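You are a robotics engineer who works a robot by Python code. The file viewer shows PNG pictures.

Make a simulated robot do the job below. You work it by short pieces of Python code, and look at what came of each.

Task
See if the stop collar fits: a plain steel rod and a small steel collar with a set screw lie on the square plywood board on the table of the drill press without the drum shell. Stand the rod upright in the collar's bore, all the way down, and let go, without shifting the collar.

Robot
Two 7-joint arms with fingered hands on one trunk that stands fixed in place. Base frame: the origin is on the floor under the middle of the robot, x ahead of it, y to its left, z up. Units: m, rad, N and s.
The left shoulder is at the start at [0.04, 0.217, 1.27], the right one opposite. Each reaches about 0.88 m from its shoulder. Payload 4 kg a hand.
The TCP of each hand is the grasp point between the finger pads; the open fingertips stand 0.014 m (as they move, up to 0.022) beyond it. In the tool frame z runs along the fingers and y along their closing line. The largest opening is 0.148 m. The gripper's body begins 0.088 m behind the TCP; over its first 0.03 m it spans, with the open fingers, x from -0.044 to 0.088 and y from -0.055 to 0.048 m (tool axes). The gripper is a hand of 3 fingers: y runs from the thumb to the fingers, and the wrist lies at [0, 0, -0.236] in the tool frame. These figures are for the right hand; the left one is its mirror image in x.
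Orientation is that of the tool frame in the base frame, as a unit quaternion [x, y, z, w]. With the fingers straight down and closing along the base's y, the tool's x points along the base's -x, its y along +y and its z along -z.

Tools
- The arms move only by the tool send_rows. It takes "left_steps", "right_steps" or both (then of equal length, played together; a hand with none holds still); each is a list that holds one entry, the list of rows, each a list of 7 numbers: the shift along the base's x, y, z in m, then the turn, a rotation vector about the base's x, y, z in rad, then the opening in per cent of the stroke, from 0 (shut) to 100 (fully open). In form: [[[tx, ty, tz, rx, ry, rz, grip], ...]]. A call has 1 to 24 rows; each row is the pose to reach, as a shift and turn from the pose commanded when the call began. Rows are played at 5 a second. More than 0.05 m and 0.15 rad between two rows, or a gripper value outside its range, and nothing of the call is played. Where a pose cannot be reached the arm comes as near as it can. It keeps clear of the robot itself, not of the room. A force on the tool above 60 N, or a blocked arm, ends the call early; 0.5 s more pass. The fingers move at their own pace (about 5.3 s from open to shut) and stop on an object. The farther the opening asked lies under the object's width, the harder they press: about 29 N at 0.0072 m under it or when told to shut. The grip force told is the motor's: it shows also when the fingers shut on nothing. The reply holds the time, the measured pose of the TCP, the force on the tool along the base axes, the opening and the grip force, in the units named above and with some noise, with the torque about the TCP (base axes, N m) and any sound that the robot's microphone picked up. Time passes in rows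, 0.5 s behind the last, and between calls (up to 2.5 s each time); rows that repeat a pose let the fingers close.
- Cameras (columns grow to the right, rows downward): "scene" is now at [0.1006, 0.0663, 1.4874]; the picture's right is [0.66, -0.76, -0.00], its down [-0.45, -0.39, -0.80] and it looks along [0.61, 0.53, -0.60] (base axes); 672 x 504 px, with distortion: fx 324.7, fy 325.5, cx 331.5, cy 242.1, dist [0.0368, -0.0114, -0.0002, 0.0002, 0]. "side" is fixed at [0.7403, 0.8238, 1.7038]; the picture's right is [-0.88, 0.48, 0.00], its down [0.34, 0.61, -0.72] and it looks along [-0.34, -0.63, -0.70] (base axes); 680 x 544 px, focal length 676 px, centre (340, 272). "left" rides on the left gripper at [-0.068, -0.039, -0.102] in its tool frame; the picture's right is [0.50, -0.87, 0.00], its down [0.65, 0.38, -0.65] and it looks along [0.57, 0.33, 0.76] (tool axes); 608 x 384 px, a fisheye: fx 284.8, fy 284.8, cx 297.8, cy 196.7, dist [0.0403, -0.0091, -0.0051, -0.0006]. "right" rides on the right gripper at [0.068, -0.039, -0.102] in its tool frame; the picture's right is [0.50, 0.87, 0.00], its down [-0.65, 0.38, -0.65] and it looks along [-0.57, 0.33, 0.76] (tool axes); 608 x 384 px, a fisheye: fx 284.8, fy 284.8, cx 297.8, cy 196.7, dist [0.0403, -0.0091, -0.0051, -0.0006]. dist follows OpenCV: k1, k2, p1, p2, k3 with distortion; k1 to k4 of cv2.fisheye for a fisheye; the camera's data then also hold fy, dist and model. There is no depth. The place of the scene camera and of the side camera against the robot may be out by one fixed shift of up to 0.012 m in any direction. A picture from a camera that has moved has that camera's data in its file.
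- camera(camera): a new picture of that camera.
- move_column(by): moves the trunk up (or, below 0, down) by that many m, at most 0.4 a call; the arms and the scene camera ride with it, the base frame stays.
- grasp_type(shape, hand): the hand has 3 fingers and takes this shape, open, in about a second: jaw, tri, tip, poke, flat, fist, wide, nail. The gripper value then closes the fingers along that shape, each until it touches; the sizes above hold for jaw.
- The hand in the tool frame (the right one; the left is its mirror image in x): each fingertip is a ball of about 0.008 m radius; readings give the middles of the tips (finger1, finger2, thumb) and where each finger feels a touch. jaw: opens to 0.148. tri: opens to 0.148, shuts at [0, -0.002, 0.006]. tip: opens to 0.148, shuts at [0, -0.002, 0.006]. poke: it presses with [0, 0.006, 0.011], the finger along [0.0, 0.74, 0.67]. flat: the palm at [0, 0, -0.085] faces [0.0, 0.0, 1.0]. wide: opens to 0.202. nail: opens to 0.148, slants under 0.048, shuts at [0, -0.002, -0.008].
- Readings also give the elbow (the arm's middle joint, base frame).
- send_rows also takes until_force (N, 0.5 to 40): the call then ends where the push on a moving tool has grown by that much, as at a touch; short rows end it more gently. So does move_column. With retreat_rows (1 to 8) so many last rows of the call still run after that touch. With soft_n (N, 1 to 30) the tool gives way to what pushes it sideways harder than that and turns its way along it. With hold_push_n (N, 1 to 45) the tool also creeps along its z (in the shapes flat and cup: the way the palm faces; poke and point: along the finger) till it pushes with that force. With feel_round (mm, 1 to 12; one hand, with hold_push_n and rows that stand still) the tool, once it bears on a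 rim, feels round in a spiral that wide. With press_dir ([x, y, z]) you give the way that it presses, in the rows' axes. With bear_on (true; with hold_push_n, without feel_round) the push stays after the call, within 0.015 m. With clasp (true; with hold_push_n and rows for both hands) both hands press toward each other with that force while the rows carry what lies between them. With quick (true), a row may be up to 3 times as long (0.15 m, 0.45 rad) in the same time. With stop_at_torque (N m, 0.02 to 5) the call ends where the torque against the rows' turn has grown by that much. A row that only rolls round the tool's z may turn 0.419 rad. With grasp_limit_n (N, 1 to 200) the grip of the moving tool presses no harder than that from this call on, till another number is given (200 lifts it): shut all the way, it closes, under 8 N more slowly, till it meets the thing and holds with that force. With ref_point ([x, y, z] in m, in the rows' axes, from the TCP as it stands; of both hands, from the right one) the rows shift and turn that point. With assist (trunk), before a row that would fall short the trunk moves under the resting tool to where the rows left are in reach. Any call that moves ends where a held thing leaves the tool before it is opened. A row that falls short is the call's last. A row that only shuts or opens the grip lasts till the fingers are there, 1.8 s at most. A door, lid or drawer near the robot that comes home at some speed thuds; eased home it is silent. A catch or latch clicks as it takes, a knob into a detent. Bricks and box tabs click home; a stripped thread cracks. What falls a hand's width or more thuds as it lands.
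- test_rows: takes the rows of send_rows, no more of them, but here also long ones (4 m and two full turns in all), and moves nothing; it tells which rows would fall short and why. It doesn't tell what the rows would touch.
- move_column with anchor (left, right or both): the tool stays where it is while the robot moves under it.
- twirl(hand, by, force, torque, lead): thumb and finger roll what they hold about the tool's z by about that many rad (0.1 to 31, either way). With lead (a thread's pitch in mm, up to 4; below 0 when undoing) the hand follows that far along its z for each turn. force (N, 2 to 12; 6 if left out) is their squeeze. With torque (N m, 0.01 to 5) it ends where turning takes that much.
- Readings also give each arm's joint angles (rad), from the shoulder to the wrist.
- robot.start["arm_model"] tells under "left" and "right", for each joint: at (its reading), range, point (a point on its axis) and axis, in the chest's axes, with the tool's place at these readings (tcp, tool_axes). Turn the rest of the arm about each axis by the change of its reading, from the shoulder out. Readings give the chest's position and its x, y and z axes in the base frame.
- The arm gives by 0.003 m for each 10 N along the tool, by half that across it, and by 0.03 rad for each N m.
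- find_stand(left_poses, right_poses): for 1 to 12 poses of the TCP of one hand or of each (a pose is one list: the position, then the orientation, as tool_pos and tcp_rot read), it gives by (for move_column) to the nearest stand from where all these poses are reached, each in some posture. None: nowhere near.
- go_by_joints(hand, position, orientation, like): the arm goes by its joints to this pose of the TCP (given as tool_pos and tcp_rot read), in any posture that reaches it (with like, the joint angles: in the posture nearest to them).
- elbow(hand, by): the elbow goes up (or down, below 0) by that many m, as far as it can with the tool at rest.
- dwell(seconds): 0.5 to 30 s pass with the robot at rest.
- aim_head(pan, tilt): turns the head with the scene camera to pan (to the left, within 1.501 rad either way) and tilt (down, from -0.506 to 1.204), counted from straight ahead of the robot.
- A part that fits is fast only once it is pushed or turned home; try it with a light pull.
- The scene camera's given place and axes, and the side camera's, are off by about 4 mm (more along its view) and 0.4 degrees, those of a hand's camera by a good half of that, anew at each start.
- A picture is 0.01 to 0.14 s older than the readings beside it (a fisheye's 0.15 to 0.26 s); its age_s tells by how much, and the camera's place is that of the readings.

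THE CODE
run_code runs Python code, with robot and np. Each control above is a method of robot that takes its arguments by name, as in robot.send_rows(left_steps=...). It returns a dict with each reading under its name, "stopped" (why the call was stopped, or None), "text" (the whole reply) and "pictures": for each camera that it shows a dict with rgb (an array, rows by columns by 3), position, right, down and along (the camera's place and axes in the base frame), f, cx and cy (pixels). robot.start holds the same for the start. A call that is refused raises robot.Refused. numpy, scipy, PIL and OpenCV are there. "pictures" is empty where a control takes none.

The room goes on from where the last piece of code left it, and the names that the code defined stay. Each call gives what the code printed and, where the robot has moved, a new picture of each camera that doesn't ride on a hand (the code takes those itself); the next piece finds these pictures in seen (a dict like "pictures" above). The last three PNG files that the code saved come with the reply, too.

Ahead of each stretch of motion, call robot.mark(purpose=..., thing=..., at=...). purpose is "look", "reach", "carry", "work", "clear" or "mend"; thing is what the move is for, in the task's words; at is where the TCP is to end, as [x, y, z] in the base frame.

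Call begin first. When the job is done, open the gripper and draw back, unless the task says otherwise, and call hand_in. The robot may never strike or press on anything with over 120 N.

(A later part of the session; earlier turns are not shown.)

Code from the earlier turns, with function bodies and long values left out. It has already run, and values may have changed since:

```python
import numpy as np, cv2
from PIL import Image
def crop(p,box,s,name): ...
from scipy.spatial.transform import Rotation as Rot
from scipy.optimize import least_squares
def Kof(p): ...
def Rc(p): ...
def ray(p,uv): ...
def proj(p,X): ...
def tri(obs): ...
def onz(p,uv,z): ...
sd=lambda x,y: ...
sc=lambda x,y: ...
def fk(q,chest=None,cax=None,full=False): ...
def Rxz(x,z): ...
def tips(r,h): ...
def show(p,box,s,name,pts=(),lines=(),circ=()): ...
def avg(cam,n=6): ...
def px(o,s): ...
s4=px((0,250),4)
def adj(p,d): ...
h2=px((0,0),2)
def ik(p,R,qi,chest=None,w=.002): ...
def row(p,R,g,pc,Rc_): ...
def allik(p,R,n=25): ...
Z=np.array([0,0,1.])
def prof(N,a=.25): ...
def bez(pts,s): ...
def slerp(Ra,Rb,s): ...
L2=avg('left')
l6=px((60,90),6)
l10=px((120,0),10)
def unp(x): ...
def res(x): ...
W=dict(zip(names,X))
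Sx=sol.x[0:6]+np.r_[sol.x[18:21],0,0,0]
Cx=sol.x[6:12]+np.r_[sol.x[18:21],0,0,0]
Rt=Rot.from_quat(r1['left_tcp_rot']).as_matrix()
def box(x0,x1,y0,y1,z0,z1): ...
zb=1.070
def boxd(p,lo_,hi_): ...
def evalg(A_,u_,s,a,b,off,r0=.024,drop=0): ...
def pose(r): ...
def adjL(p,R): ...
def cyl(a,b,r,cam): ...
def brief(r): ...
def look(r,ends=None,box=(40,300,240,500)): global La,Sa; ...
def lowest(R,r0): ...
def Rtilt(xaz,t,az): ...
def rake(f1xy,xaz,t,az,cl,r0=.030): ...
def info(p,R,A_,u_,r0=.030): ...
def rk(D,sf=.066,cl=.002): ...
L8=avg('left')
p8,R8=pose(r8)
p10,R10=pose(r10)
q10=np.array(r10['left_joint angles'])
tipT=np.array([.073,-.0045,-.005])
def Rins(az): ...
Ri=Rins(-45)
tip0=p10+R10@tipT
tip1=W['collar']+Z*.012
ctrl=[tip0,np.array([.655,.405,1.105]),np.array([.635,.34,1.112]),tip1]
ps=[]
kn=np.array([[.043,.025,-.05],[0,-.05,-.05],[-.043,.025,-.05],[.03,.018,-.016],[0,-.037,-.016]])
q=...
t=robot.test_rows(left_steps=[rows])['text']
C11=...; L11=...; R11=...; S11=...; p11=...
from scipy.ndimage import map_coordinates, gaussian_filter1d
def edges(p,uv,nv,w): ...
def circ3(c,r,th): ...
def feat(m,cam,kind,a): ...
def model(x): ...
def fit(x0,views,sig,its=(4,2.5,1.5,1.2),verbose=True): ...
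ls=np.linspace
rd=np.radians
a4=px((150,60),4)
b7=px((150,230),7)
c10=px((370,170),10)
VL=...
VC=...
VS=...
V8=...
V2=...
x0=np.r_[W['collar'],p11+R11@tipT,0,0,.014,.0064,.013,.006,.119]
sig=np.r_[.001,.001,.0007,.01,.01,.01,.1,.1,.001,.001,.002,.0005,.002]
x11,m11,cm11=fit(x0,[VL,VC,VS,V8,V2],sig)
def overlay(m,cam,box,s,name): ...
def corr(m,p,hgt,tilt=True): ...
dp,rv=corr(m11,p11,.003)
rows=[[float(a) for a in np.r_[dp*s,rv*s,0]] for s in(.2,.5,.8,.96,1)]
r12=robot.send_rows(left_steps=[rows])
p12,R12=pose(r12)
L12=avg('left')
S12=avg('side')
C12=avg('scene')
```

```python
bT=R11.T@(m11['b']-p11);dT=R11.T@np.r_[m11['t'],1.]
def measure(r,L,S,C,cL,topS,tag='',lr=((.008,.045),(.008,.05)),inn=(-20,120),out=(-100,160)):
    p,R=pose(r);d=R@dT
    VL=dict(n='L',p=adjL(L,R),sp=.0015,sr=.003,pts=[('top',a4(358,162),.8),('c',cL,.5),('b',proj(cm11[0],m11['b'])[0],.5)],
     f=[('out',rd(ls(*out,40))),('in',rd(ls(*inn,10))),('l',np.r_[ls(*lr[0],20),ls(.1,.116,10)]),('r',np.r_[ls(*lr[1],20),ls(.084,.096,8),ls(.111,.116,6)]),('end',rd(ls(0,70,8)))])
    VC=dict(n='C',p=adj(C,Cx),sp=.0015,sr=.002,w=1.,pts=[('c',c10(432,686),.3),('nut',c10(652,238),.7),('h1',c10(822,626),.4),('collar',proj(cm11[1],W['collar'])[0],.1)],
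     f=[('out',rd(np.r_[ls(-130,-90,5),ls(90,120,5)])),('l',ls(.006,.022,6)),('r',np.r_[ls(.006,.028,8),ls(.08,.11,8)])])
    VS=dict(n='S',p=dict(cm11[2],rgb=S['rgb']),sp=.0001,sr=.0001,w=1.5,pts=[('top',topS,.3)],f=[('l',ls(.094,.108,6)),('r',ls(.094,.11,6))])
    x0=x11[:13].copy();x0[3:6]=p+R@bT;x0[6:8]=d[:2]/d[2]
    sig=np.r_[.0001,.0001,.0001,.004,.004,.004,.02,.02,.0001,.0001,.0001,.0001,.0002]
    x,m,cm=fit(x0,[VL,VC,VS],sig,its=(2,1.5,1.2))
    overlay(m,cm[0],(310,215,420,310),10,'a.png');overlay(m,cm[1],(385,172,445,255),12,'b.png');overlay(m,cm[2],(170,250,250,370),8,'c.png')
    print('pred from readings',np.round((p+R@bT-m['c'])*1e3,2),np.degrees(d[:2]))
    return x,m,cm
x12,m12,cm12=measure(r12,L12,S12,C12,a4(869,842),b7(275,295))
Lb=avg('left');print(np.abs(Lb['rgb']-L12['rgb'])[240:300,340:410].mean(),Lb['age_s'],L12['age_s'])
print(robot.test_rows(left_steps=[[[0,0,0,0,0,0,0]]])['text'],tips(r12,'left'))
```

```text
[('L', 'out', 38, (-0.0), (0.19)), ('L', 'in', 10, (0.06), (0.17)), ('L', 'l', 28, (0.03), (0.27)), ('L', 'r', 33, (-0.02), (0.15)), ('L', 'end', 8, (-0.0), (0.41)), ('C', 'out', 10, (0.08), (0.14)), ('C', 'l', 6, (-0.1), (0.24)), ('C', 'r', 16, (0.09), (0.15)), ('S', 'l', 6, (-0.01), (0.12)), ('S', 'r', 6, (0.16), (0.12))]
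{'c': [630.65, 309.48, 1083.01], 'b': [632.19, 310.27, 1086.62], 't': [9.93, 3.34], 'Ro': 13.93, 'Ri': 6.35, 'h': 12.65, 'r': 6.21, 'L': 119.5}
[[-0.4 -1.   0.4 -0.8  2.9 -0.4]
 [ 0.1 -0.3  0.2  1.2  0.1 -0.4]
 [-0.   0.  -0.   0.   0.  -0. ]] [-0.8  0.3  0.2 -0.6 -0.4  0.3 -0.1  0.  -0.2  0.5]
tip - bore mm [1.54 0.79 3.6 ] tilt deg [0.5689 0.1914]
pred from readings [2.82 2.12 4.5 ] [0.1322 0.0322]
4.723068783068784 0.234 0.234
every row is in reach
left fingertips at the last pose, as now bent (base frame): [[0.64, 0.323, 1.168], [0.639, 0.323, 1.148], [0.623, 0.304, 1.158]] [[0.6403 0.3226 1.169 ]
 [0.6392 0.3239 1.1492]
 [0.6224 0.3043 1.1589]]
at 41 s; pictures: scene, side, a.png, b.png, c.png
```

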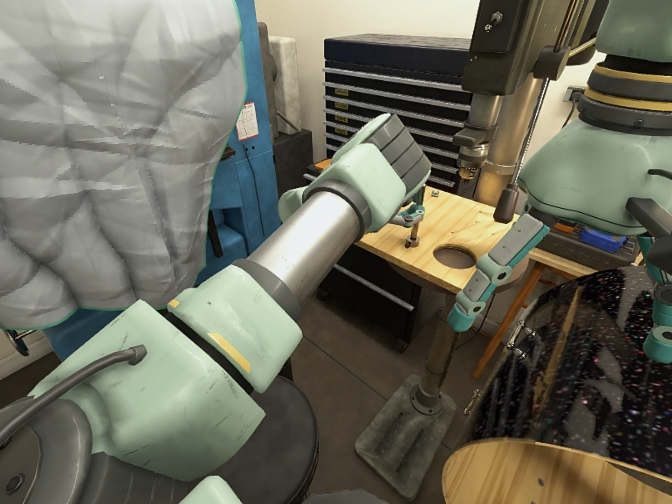

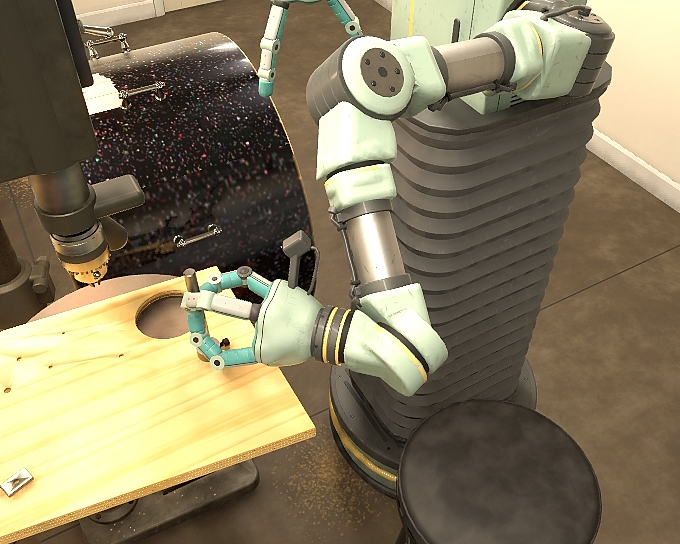

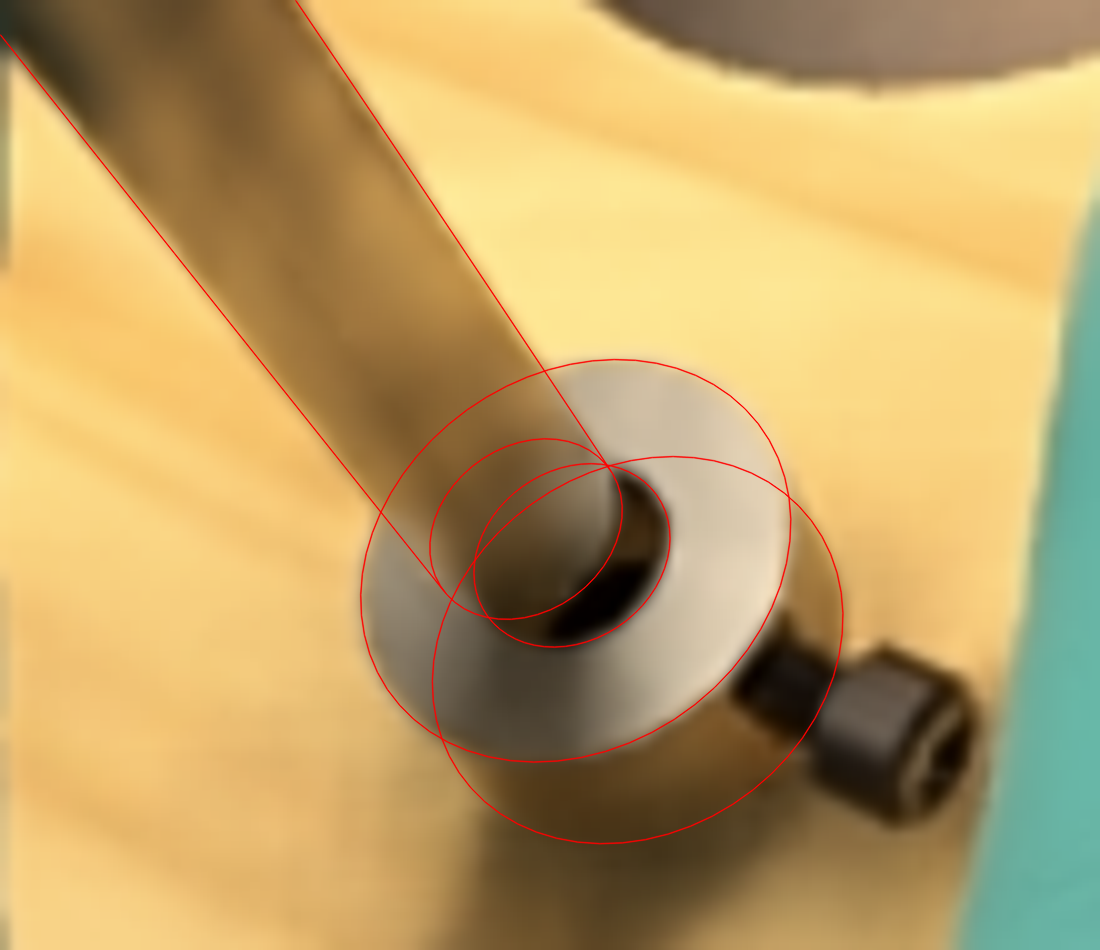

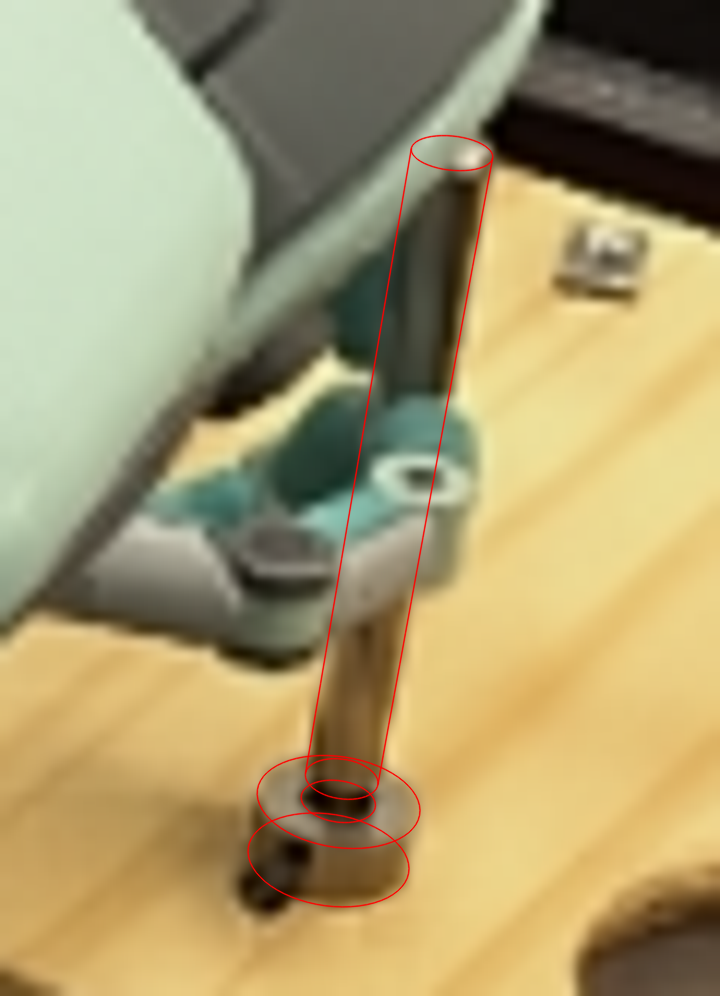

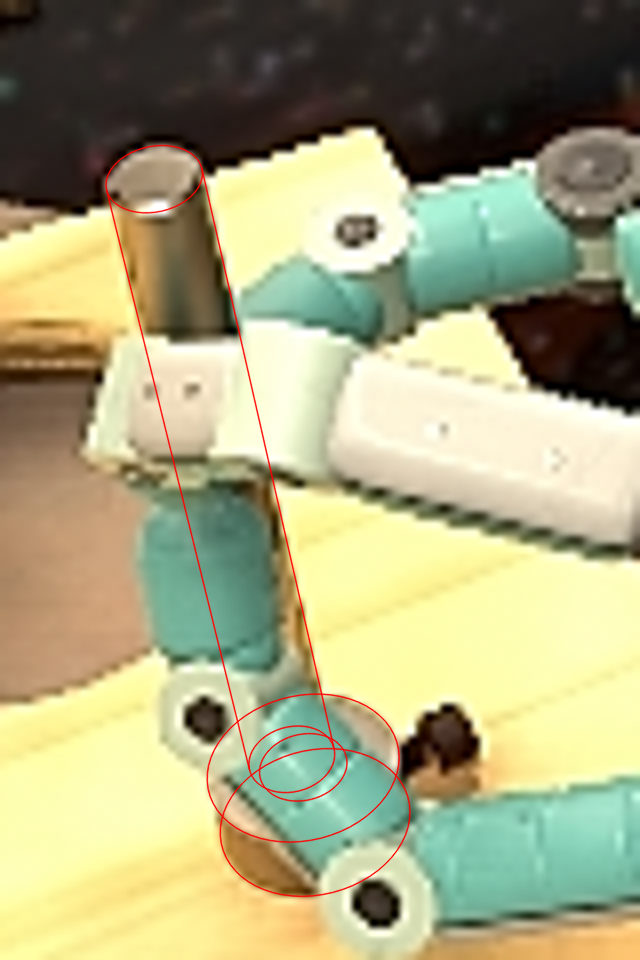

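```python
L12b=avg('left',8);S12b=avg('side',8);C12b=avg('scene',8)
def shift(a,b,box):
    f=lambda p:np.log(p['rgb'][box[1]:box[3],box[0]:box[2]].mean(-1)+20).astype(np.float32)
    return cv2.findTransformECC(f(a),f(b),np.eye(2,3,dtype=np.float32),cv2.MOTION_TRANSLATION,(3,100,1e-6),None,3)[1][:,2]
print('screw',shift(L12,L12b,(385,272,408,302)),'rod top side',shift(S12,S12b,(180,265,200,290)),'rod in hand',shift(L11,L12b,(310,205,360,250)),shift(L12,L12b,(222,100,245,125)))
x12,m12,cm12=measure(r12,L12b,S12b,C12b,a4(869,842),np.array(b7(275,295))+shift(S12,S12b,(181,290,225,308)))
```

```text
screw [ 0.0029 -0.0013] rod top side [ 0.001  -0.0007] rod in hand [-6.3491 -7.9985] [-0.0187  0.0023]
[('L', 'out', 38, (-0.01), (0.19)), ('L', 'in', 10, (0.06), (0.16)), ('L', 'l', 28, (0.04), (0.28)), ('L', 'r', 33, (-0.02), (0.15)), ('L', 'end', 8, (-0.0), (0.39)), ('C', 'out', 10, (0.08), (0.14)), ('C', 'l', 6, (-0.11), (0.23)), ('C', 'r', 16, (0.09), (0.14)), ('S', 'l', 6, (-0.03), (0.12)), ('S', 'r', 6, (0.17), (0.12))]
{'c': [630.64, 309.47, 1083.01], 'b': [632.2, 310.27, 1086.61], 't': [9.79, 3.2], 'Ro': 13.94, 'Ri': 6.34, 'h': 12.65, 'r': 6.21, 'L': 119.5}
[[-0.4 -1.   0.3 -0.6  2.6 -0.4]
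 [ 0.1 -0.3  0.2  1.2  0.1 -0.4]
 [-0.   0.  -0.   0.   0.  -0. ]] [-0.9  0.3  0.2 -0.6 -0.4  0.3 -0.1  0.  -0.2  0.5]
tip - bore mm [1.55 0.79 3.59] tilt deg [0.561  0.1834]
pred from readings [2.82 2.12 4.5 ] [0.1322 0.0322]
at 41 s; pictures: a.png, b.png, c.png
```

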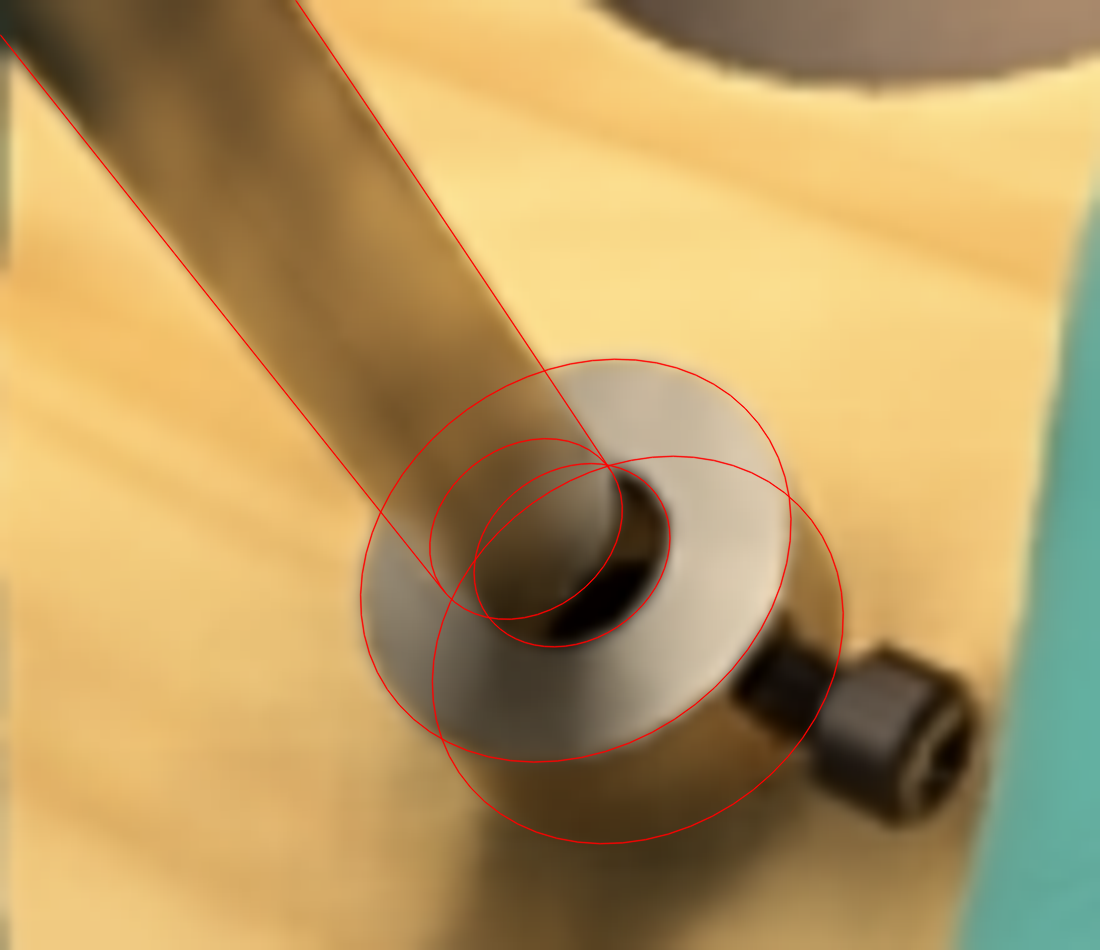

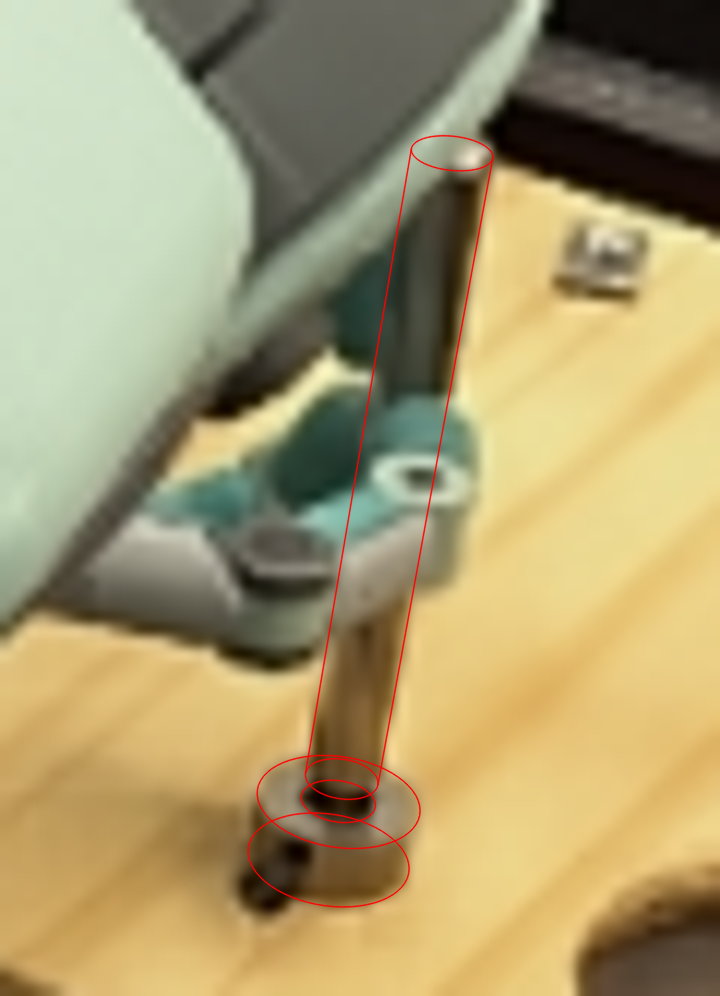

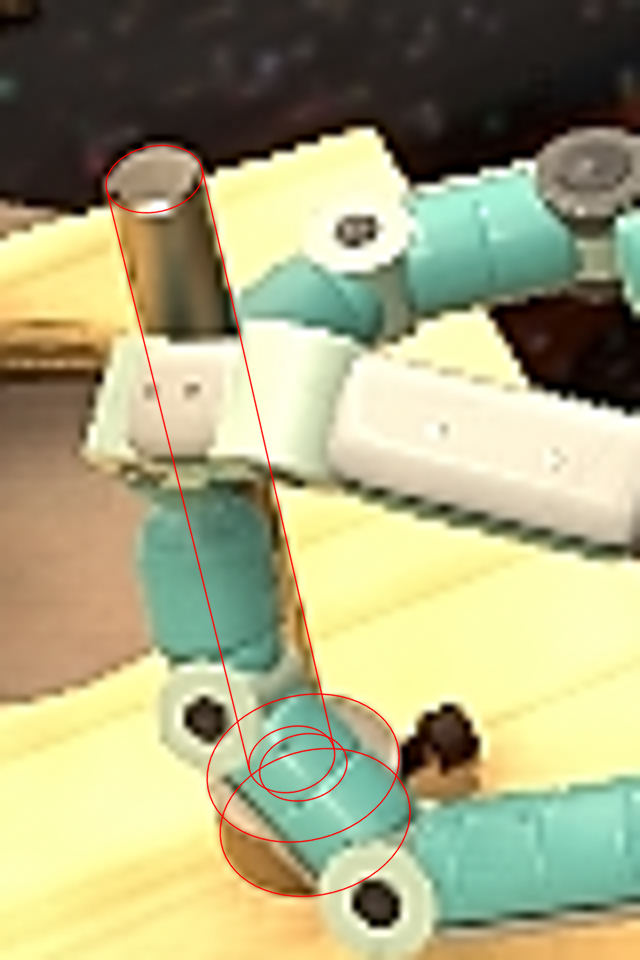

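```python
dp,rv=corr(m12,p12,.0014,.7);print(dp,rv)
rows=[[float(a) for a in np.r_[dp*s,rv*s,0]] for s in(.45,.85,1,1)]
r13=robot.send_rows(left_steps=[rows]);brief(r13);p13,R13=pose(r13)
L13=avg('left');S13=avg('side');C13=avg('scene')
sh=shift(L12,L13,(385,272,408,302));st=shift(S12,S13,(181,290,225,308));print(sh,st)
x13,m13,cm13=measure(r13,L13,S13,C13,np.array(a4(869,842))+sh,np.array(b7(275,295))+st,inn=(0,70))
```

```text
[-0.002  -0.001  -0.0021] [ 0.0022 -0.0069  0.    ]
time_s: 41.7
left_tool_pos: [0.6393, 0.3094, 1.1556]
left_tcp_rot: [0.274, 0.658, -0.267, 0.649]
left_contact_force: [0.4, 0.6, -0.8]
left_moment: [-0.03, 0.01, 0.02]
left_finger_gap: 0.0166
left_gripper_force: 5.5
left_shape: nail
left_fingertips: [[-0.01, 0.0083, -0.0094], [0.0099, 0.0085, -0.0107], [0.0002, -0.0172, -0.0089]]
left_touch: [[-0.0101, 0.001, -0.008], [0.0086, 0.0008, -0.0061], [0.0, -0.0108, -0.0078]]
left_joint angles: [1.805, 0.068, 2.292, 1.527, 1.246, 2.677, 1.208]
left_elbow: [0.396, 0.2654, 1.3342]
left joints allow a turn about the tool's z of: [4.363, -1.745]
chest position: [0.006, 0.0015, 1.2685]
Traceback (most recent call last):
  File "code28", line 6, in <module>
    sh=shift(L12,L13,(385,272,408,302));st=shift(S12,S13,(181,290,225,308));print(sh,st)
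                                           ~~~~~^^^^^^^^^^^^^^^^^^^^^^^^^^^
  File "code27", line 5, in shift
    return cv2.findTransformECC(f(a),f(b),np.eye(2,3,dtype=np.float32),cv2.MOTION_TRANSLATION,(3,100,1e-6),None,3)[1][:,2]
           ~~~~~~~~~~~~~~~~~~~~^^^^^^^^^^^^^^^^^^^^^^^^^^^^^^^^^^^^^^^^^^^^^^^^^^^^^^^^^^^^^^^^^^^^^^^^^^^^^^^^^^^
cv2.error: OpenCV(4.12.0) /io/opencv/modules/video/src/ecc.cpp:589: error: (-7:Iterations do not converge) The algorithm stopped before its convergence. The correlation is going to be minimized. Images may be uncorrelated or non-overlapped in function 'findTransformECC'
at 42 s; pictures: scene, side
```

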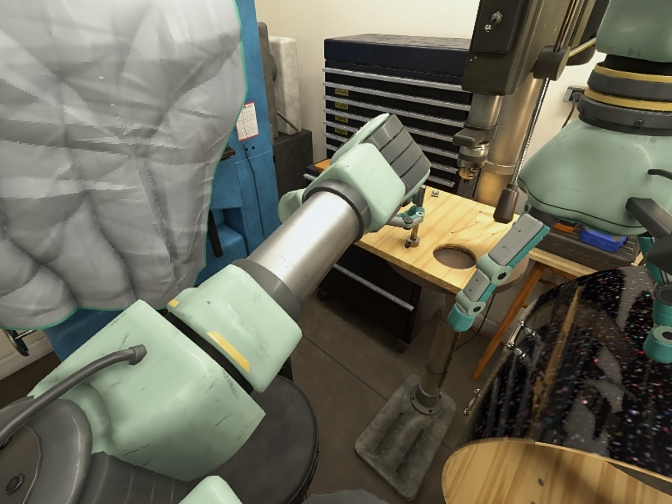

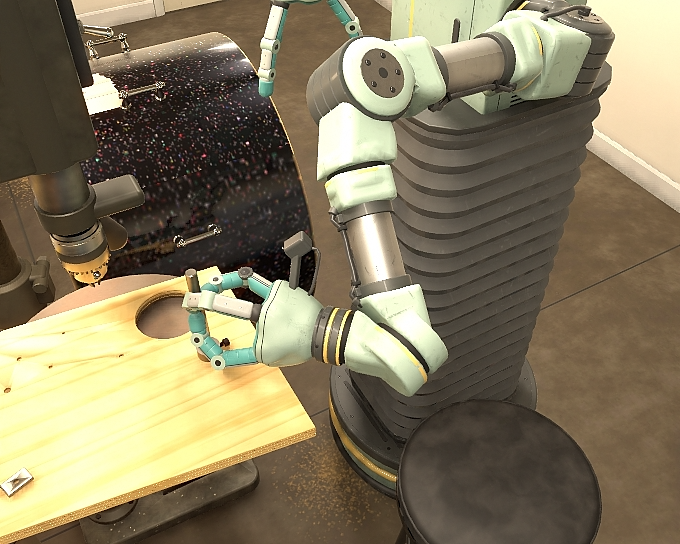

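```python
def shift(a,b,box,m=14):
    up=lambda im:cv2.resize(im.astype(np.float32),None,fx=8,fy=8,interpolation=cv2.INTER_CUBIC)
    t=up(a['rgb'][box[1]:box[3],box[0]:box[2]]);im=up(b['rgb'][box[1]-m:box[3]+m,box[0]-m:box[2]+m])
    return np.array(cv2.minMaxLoc(cv2.matchTemplate(im,t,cv2.TM_CCOEFF_NORMED))[3])/8-m
L13b=avg('left');S13=avg('side');C13=avg('scene');print(shift(L13,L13b,(385,272,408,302)))
sh=shift(L12,L13b,(386,276,408,300));st=shift(S12,S13,(186,294,225,308));print(sh,st)
x13,m13,cm13=measure(r13,L13b,S13,C13,np.array(a4(869,842))+sh,np.array(b7(275,295))+st,inn=(0,70))
Image.fromarray(np.hstack([show(L13b,(330,235,400,305),10,None),show(C13,(398,222,426,250),25,None)])).save('c.png')
```

```text
[0. 0.]
[-2.75  -0.875] [1.375 0.   ]
[('L', 'out', 34, (-0.02), (0.18)), ('L', 'in', 10, (0.08), (0.12)), ('L', 'l', 28, (0.02), (0.28)), ('L', 'r', 33, (0.0), (0.13)), ('L', 'end', 5, (-0.07), (0.33)), ('C', 'out', 10, (0.08), (0.12)), ('C', 'l', 5, (-0.1), (0.23)), ('C', 'r', 16, (0.08), (0.16)), ('S', 'l', 6, (0.01), (0.14)), ('S', 'r', 6, (0.17), (0.21))]
{'c': [630.64, 309.48, 1083.01], 'b': [631.21, 309.39, 1084.59], 't': [3.82, -1.33], 'Ro': 13.94, 'Ri': 6.32, 'h': 12.65, 'r': 6.2, 'L': 119.52}
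[[ 0.  -2.  -0.1 -1.2  3.1 -0.4]
 [ 0.1 -0.3  0.2  1.2  0.1 -0.4]
 [-0.   0.  -0.   0.   0.  -0. ]] [-0.7  0.5  0.2 -0.6 -0.4  0.3 -0.2  0.1 -0.2  0.5]
tip - bore mm [ 0.57 -0.09  1.58] tilt deg [ 0.2187 -0.0763]
pred from readings [1.65 1.57 1.16] [-0.217 -0.174]
at 42 s; pictures: a.png, b.png, c.png
```

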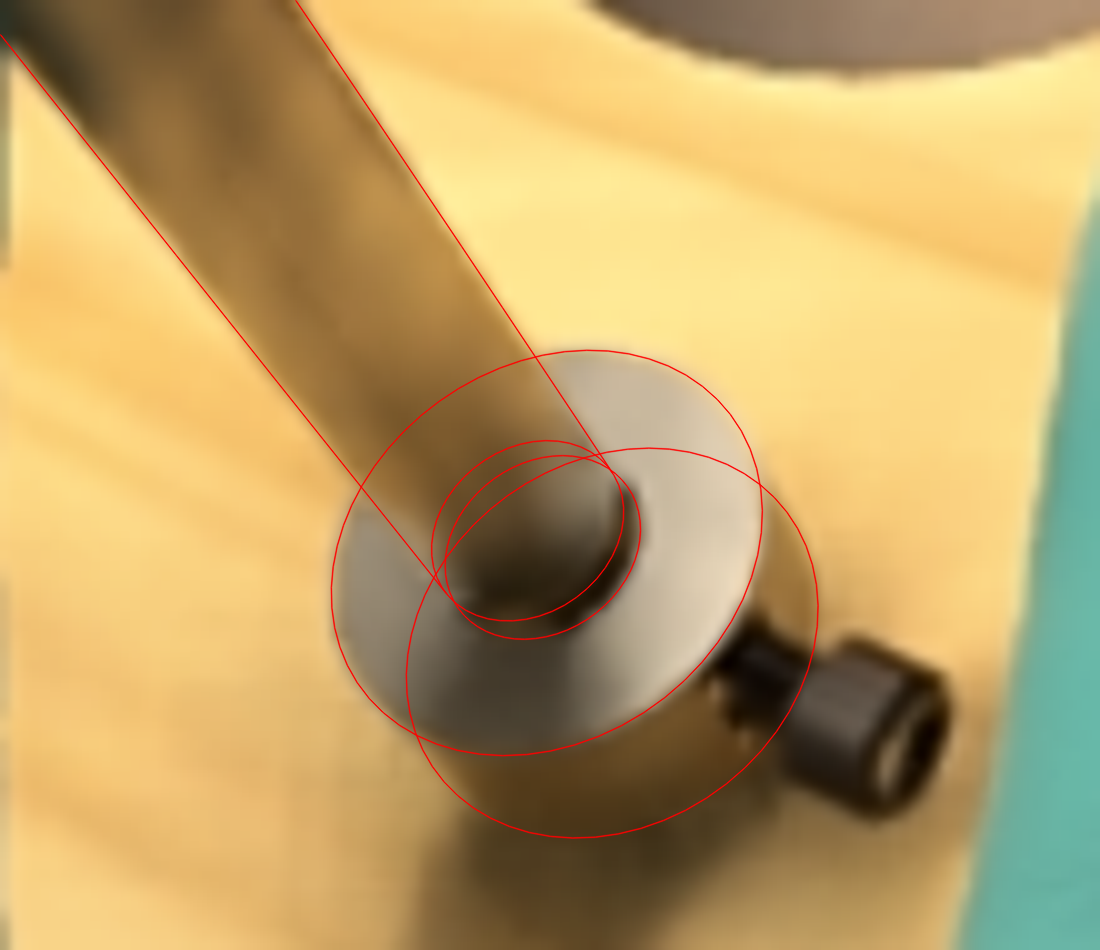

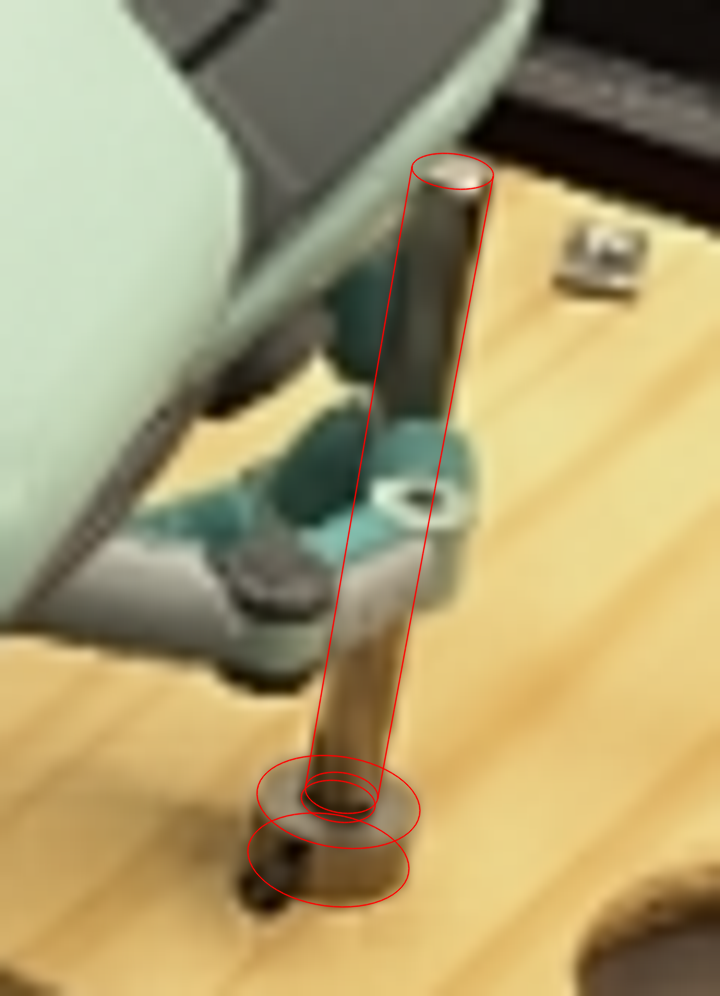

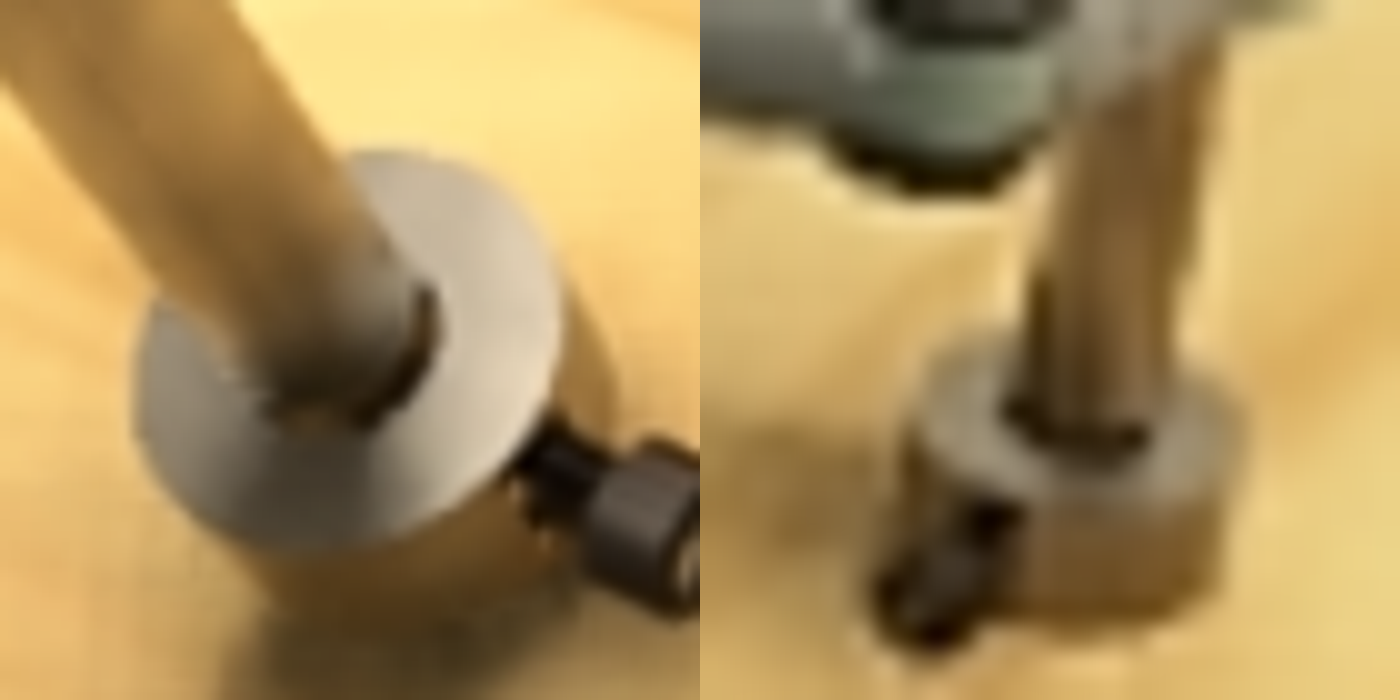

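```python
robot.mark(purpose='work',thing='steel rod into the collar',at=[float(a) for a in p13+[-.0006,.0001,-.0143]])
dz=np.array([.4,1,1.7,2.4,3.2,4.3,5.7,7.2,8.7,10.2,11.6,12.7,13.5,14.1,14.7,15.3,15.9])*1e-3
rows=[[-.00058*min(1,d/.0006),.0001*min(1,d/.0006),-d,0,0,0,0] for d in map(float,dz)]
r14=robot.send_rows(left_steps=[rows],until_force=2.5);brief(r14);p14,R14=pose(r14)
L14=avg('left');S14=avg('side');C14=avg('scene')
print('screw scene',shift(C13,C14,(403,240,420,251),4),'rod top in hand',shift(L13,L14,(228,97,250,118),6))
show(L14,(150,60,470,330),4,'a.png');show(S14,(150,230,300,400),6,'b.png');show(C14,(370,170,460,260),10,'c.png');
```

```text
time_s: 43.7
left_tool_pos: [0.6382, 0.3086, 1.1536]
left_tcp_rot: [0.274, 0.659, -0.266, 0.648]
left_contact_force: [-0.7, -0.3, 0.5]
left_moment: [-0.01, 0.02, -0.01]
left_finger_gap: 0.0163
left_gripper_force: 6.1
left_shape: nail
left_fingertips: [[-0.0102, 0.0068, -0.0097], [0.0097, 0.0084, -0.0103], [0.0002, -0.0172, -0.0089]]
left_touch: [[-0.0095, 0.0011, -0.0071], [0.0084, 0.001, -0.0058], [0.0004, -0.011, -0.0083]]
left_joint angles: [1.803, 0.07, 2.295, 1.529, 1.243, 2.677, 1.201]
left_elbow: [0.3968, 0.2648, 1.3327]
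left joints allow a turn about the tool's z of: [4.363, -1.745]
chest position: [0.0054, 0.0026, 1.2667]
stopped in row 8 (left hand): the force on the tool changed by as much as was asked; the commanded pose now lies on the row's line, as far along as the tool got
screw scene [0. 0.] rod top in hand [ 0.125 -2.125]
at 44 s; pictures: scene, side, a.png, b.png, c.png
```

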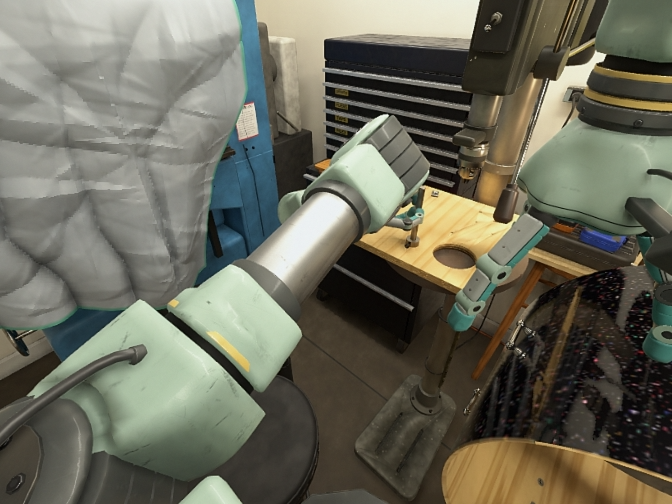

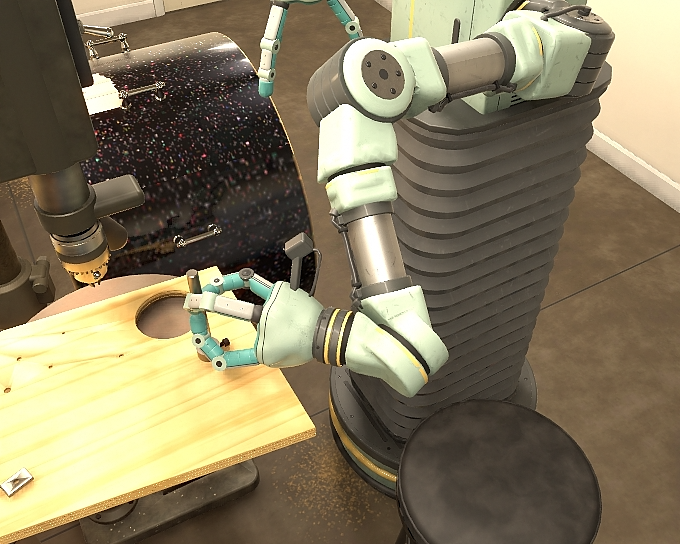

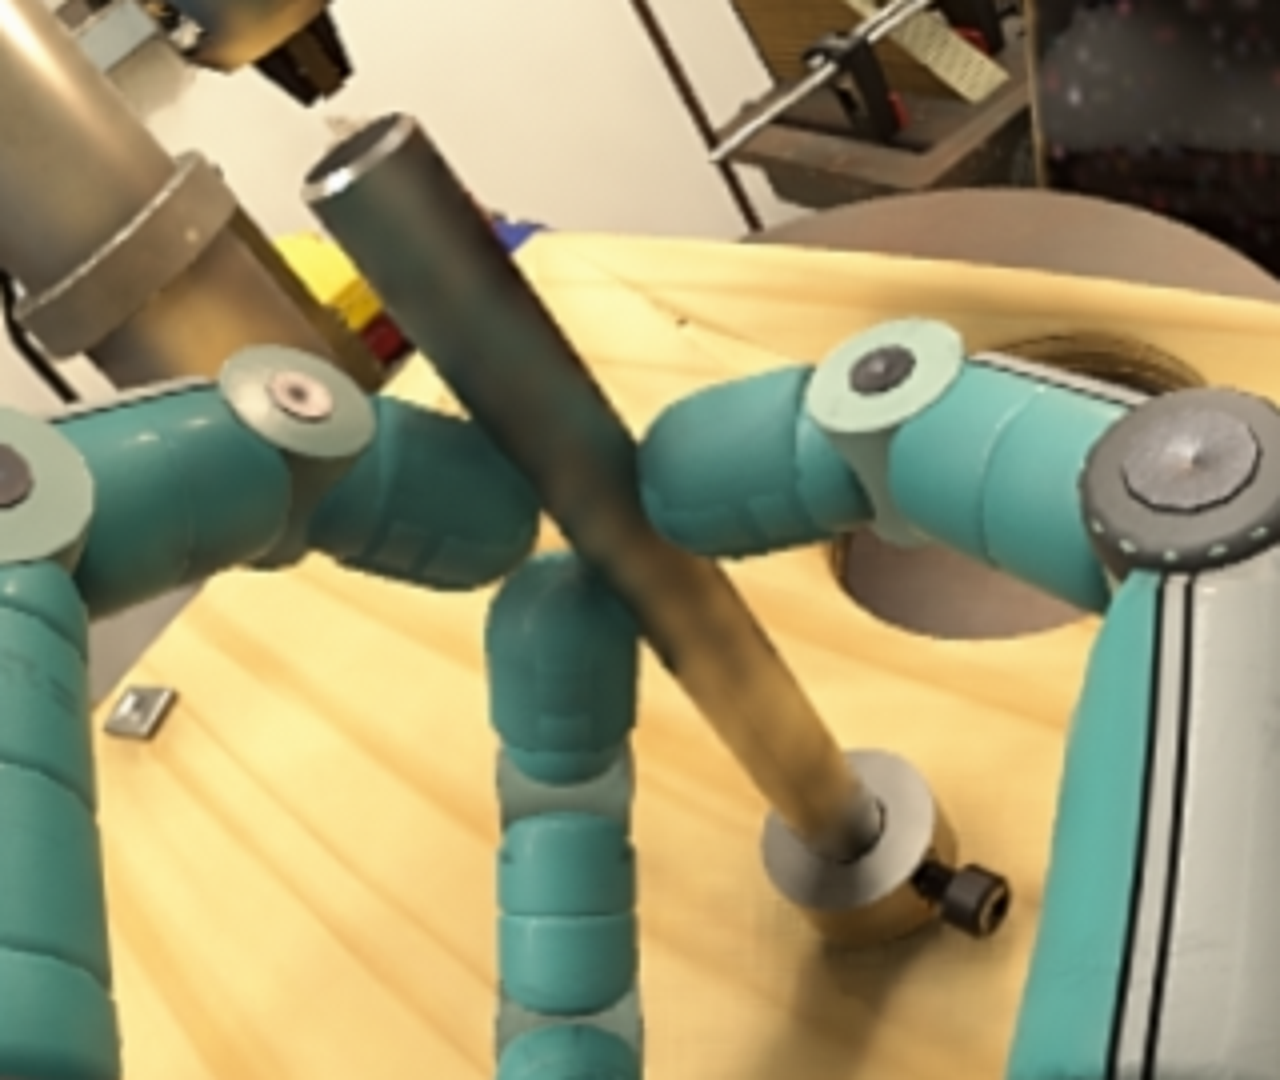

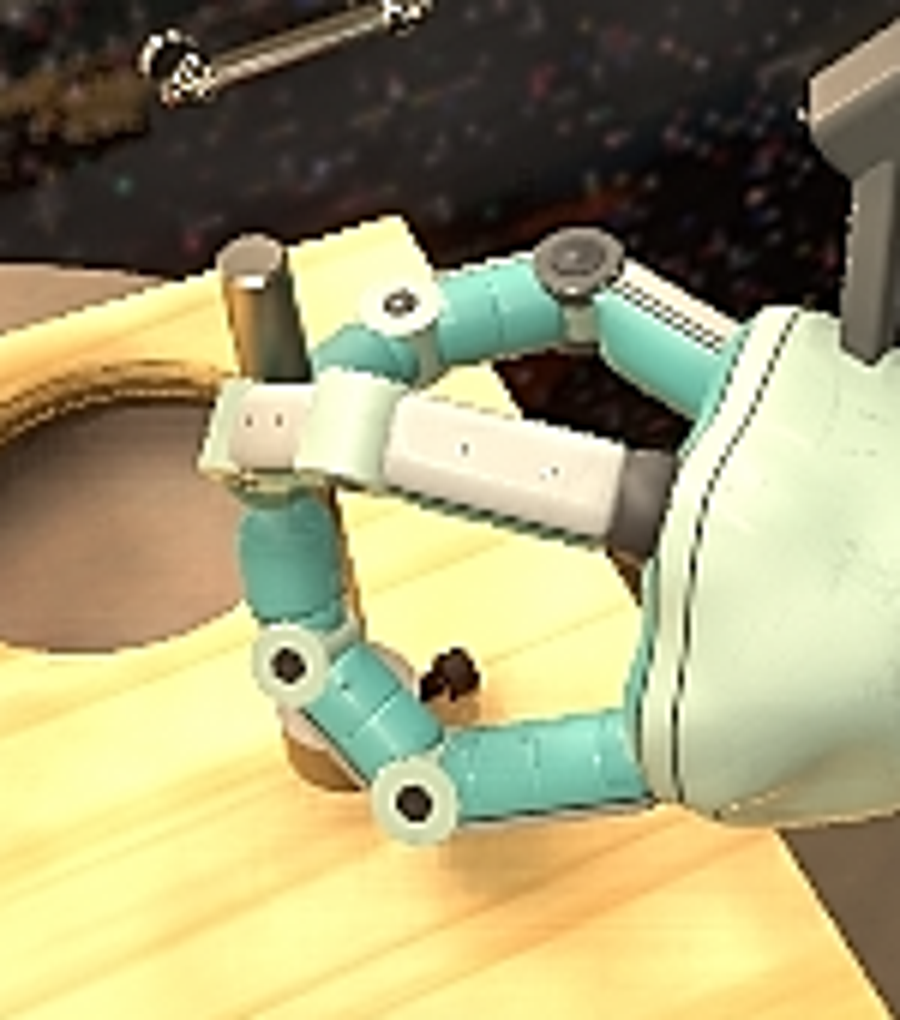

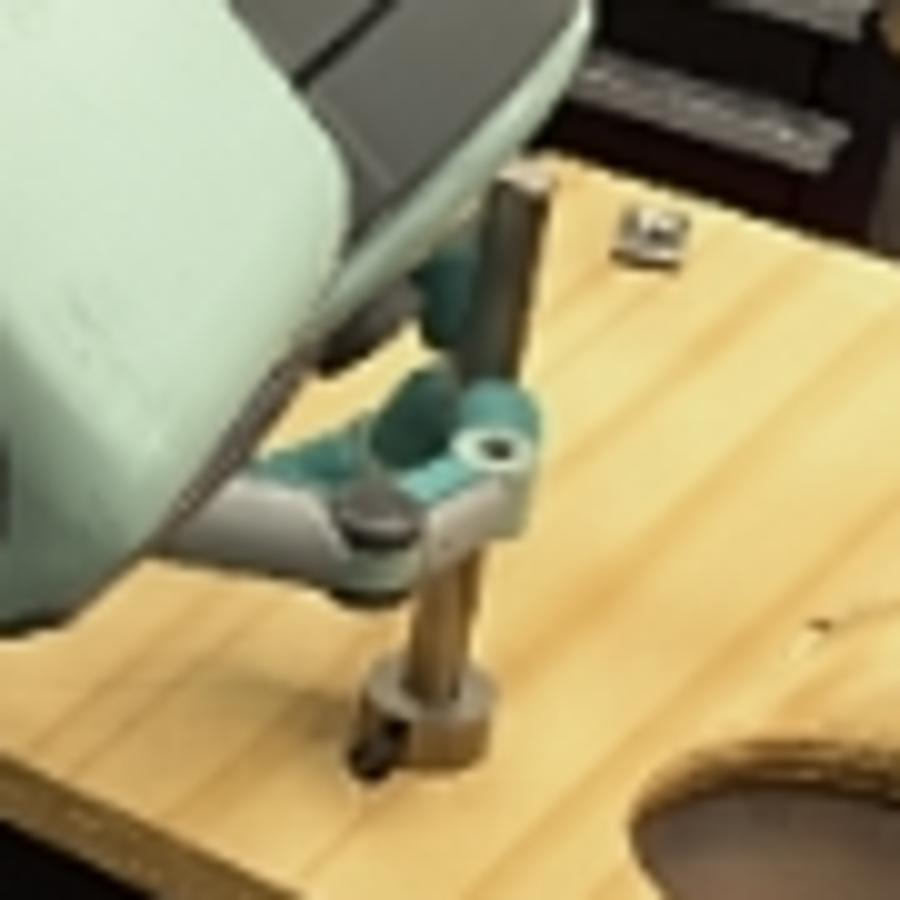

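```python
L14=avg('left',10);S14=avg('side');C14=avg('scene',10)
def measure2(r,L,S,C,cL,topL,topS,zb_=None,inn=(0,70),end=(0,70)):
    p,R=pose(r);d=R@dT
    f=[('out',rd(ls(-110,150,60))),('l',np.r_[ls(.012,.045,30),ls(.1,.116,10)]),('r',np.r_[ls(.012,.05,30),ls(.084,.096,8),ls(.111,.116,6)])]
    if inn: f.append(('in',rd(ls(*inn,10))))
    if end: f.append(('end',rd(ls(*end,8))))
    VL=dict(n='L',p=adjL(L,R),sp=.0015,sr=.003,pts=[('top',topL,.8),('c',cL,.5),('b',proj(cm11[0],m11['b'])[0],1.5)],f=f)
    VC=dict(n='C',p=dict(cm11[1],rgb=C['rgb']),sp=.0002,sr=.0003,w=1.,pts=[('c',c10(432,686),.3)],
     f=[('out',rd(np.r_[ls(-130,-90,5),ls(90,120,5)])),('l',ls(.008,.022,6)),('r',np.r_[ls(.008,.028,8),ls(.08,.11,8)])])
    VS=dict(n='S',p=dict(cm11[2],rgb=S['rgb']),sp=.0001,sr=.0001,w=1.5,pts=[('top',topS,.3)],f=[('l',ls(.094,.108,6)),('r',ls(.094,.11,6))])
    x0=x11[:13].copy();x0[3:6]=p+R@bT;x0[6:8]=d[:2]/d[2]
    sig=np.r_[.0001,.0001,.00001,.004,.004,.004,.02,.02,.0001,.0001,.0001,.0001,.0005]
    if zb_ is not None: x0[5]=x0[2]+zb_;sig[5]=1e-5
    x,m,cm=fit(x0,[VL,VC,VS],sig,its=(2,1.5,1.2))
    return x,m,cm
cL=np.array(a4(869,842))+shift(L12,L14,(386,276,408,300));tL=np.array(a4(358,162))+shift(L13,L14,(228,97,250,118),6);tS=px((150,230),6)(251,258)
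x14,m14,cm14=measure2(r14,L14,S14,C14,cL,tL,tS,None,None,None)
x14,m14,cm14=measure2(r14,L14,S14,C14,cL,tL,tS,0,None,None)
overlay(m14,cm14[0],(335,240,390,295),18,'a.png');show(L14,(335,240,390,295),18,'b.png')
def ortho(cam,m,half=.017,N=900):
    g=ls(-half,half,N);X,Y=np.meshgrid(g,-g);Pw=m['c']+np.c_[X.ravel(),Y.ravel(),0*X.ravel()];uv=proj(cam,Pw)
    im=np.stack([map_coordinates(cam['rgb'][...,c],[uv[:,1],uv[:,0]],order=3) for c in range(3)],-1).reshape(N,N,3).clip(0,255).astype(np.uint8).copy()
    for r_ in(m['Ro'],.0064): cv2.circle(im,(N//2,N//2),int(r_/half*N/2),(255,0,0),1,cv2.LINE_AA)
    return im
Image.fromarray(ortho(cm14[0],m14)).save('c.png')
```

```text
[('L', 'out', 55, (0.01), (0.22)), ('L', 'l', 40, (0.01), (0.25)), ('L', 'r', 43, (0.01), (0.18)), ('C', 'out', 10, (0.05), (0.13)), ('C', 'l', 5, (0.06), (0.31)), ('C', 'r', 16, (0.1), (0.16)), ('S', 'l', 6, (-0.03), (0.14)), ('S', 'r', 6, (0.15), (0.13))]
{'c': [630.65, 309.49, 1083.01], 'b': [630.93, 309.82, 1082.66], 't': [-3.96, -7.18], 'Ro': 13.92, 'Ri': 6.39, 'h': 12.65, 'r': 6.21, 'L': 119.49}
[[-0.4 -1.6  0.2 -3.   4.1 -0.5]
 [ 0.  -0.1  0.  -0.  -0.  -0.1]
 [-0.   0.  -0.   0.   0.  -0. ]] [-0.9  0.3  0.1  0.2]
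tip - bore mm [ 0.29  0.33 -0.35] tilt deg [-0.2269 -0.4113]
[('L', 'out', 55, (0.0), (0.23)), ('L', 'l', 40, (0.02), (0.24)), ('L', 'r', 42, (-0.01), (0.13)), ('C', 'out', 10, (0.06), (0.13)), ('C', 'l', 5, (0.04), (0.29)), ('C', 'r', 16, (0.09), (0.16)), ('S', 'l', 6, (-0.05), (0.13)), ('S', 'r', 6, (0.18), (0.13))]
{'c': [630.65, 309.49, 1083.01], 'b': [630.9, 309.84, 1083.01], 't': [-3.53, -6.8], 'Ro': 13.93, 'Ri': 6.39, 'h': 12.65, 'r': 6.21, 'L': 119.3}
[[-0.5 -1.4  0.4 -3.4  4.3 -0.5]
 [ 0.  -0.1  0.  -0.  -0.  -0.1]
 [-0.   0.  -0.   0.   0.  -0. ]] [-1.   0.2  0.1  0. ]
tip - bore mm [ 0.25  0.35 -0.  ] tilt deg [-0.202  -0.3897]
at 44 s; pictures: a.png, b.png, c.png
```

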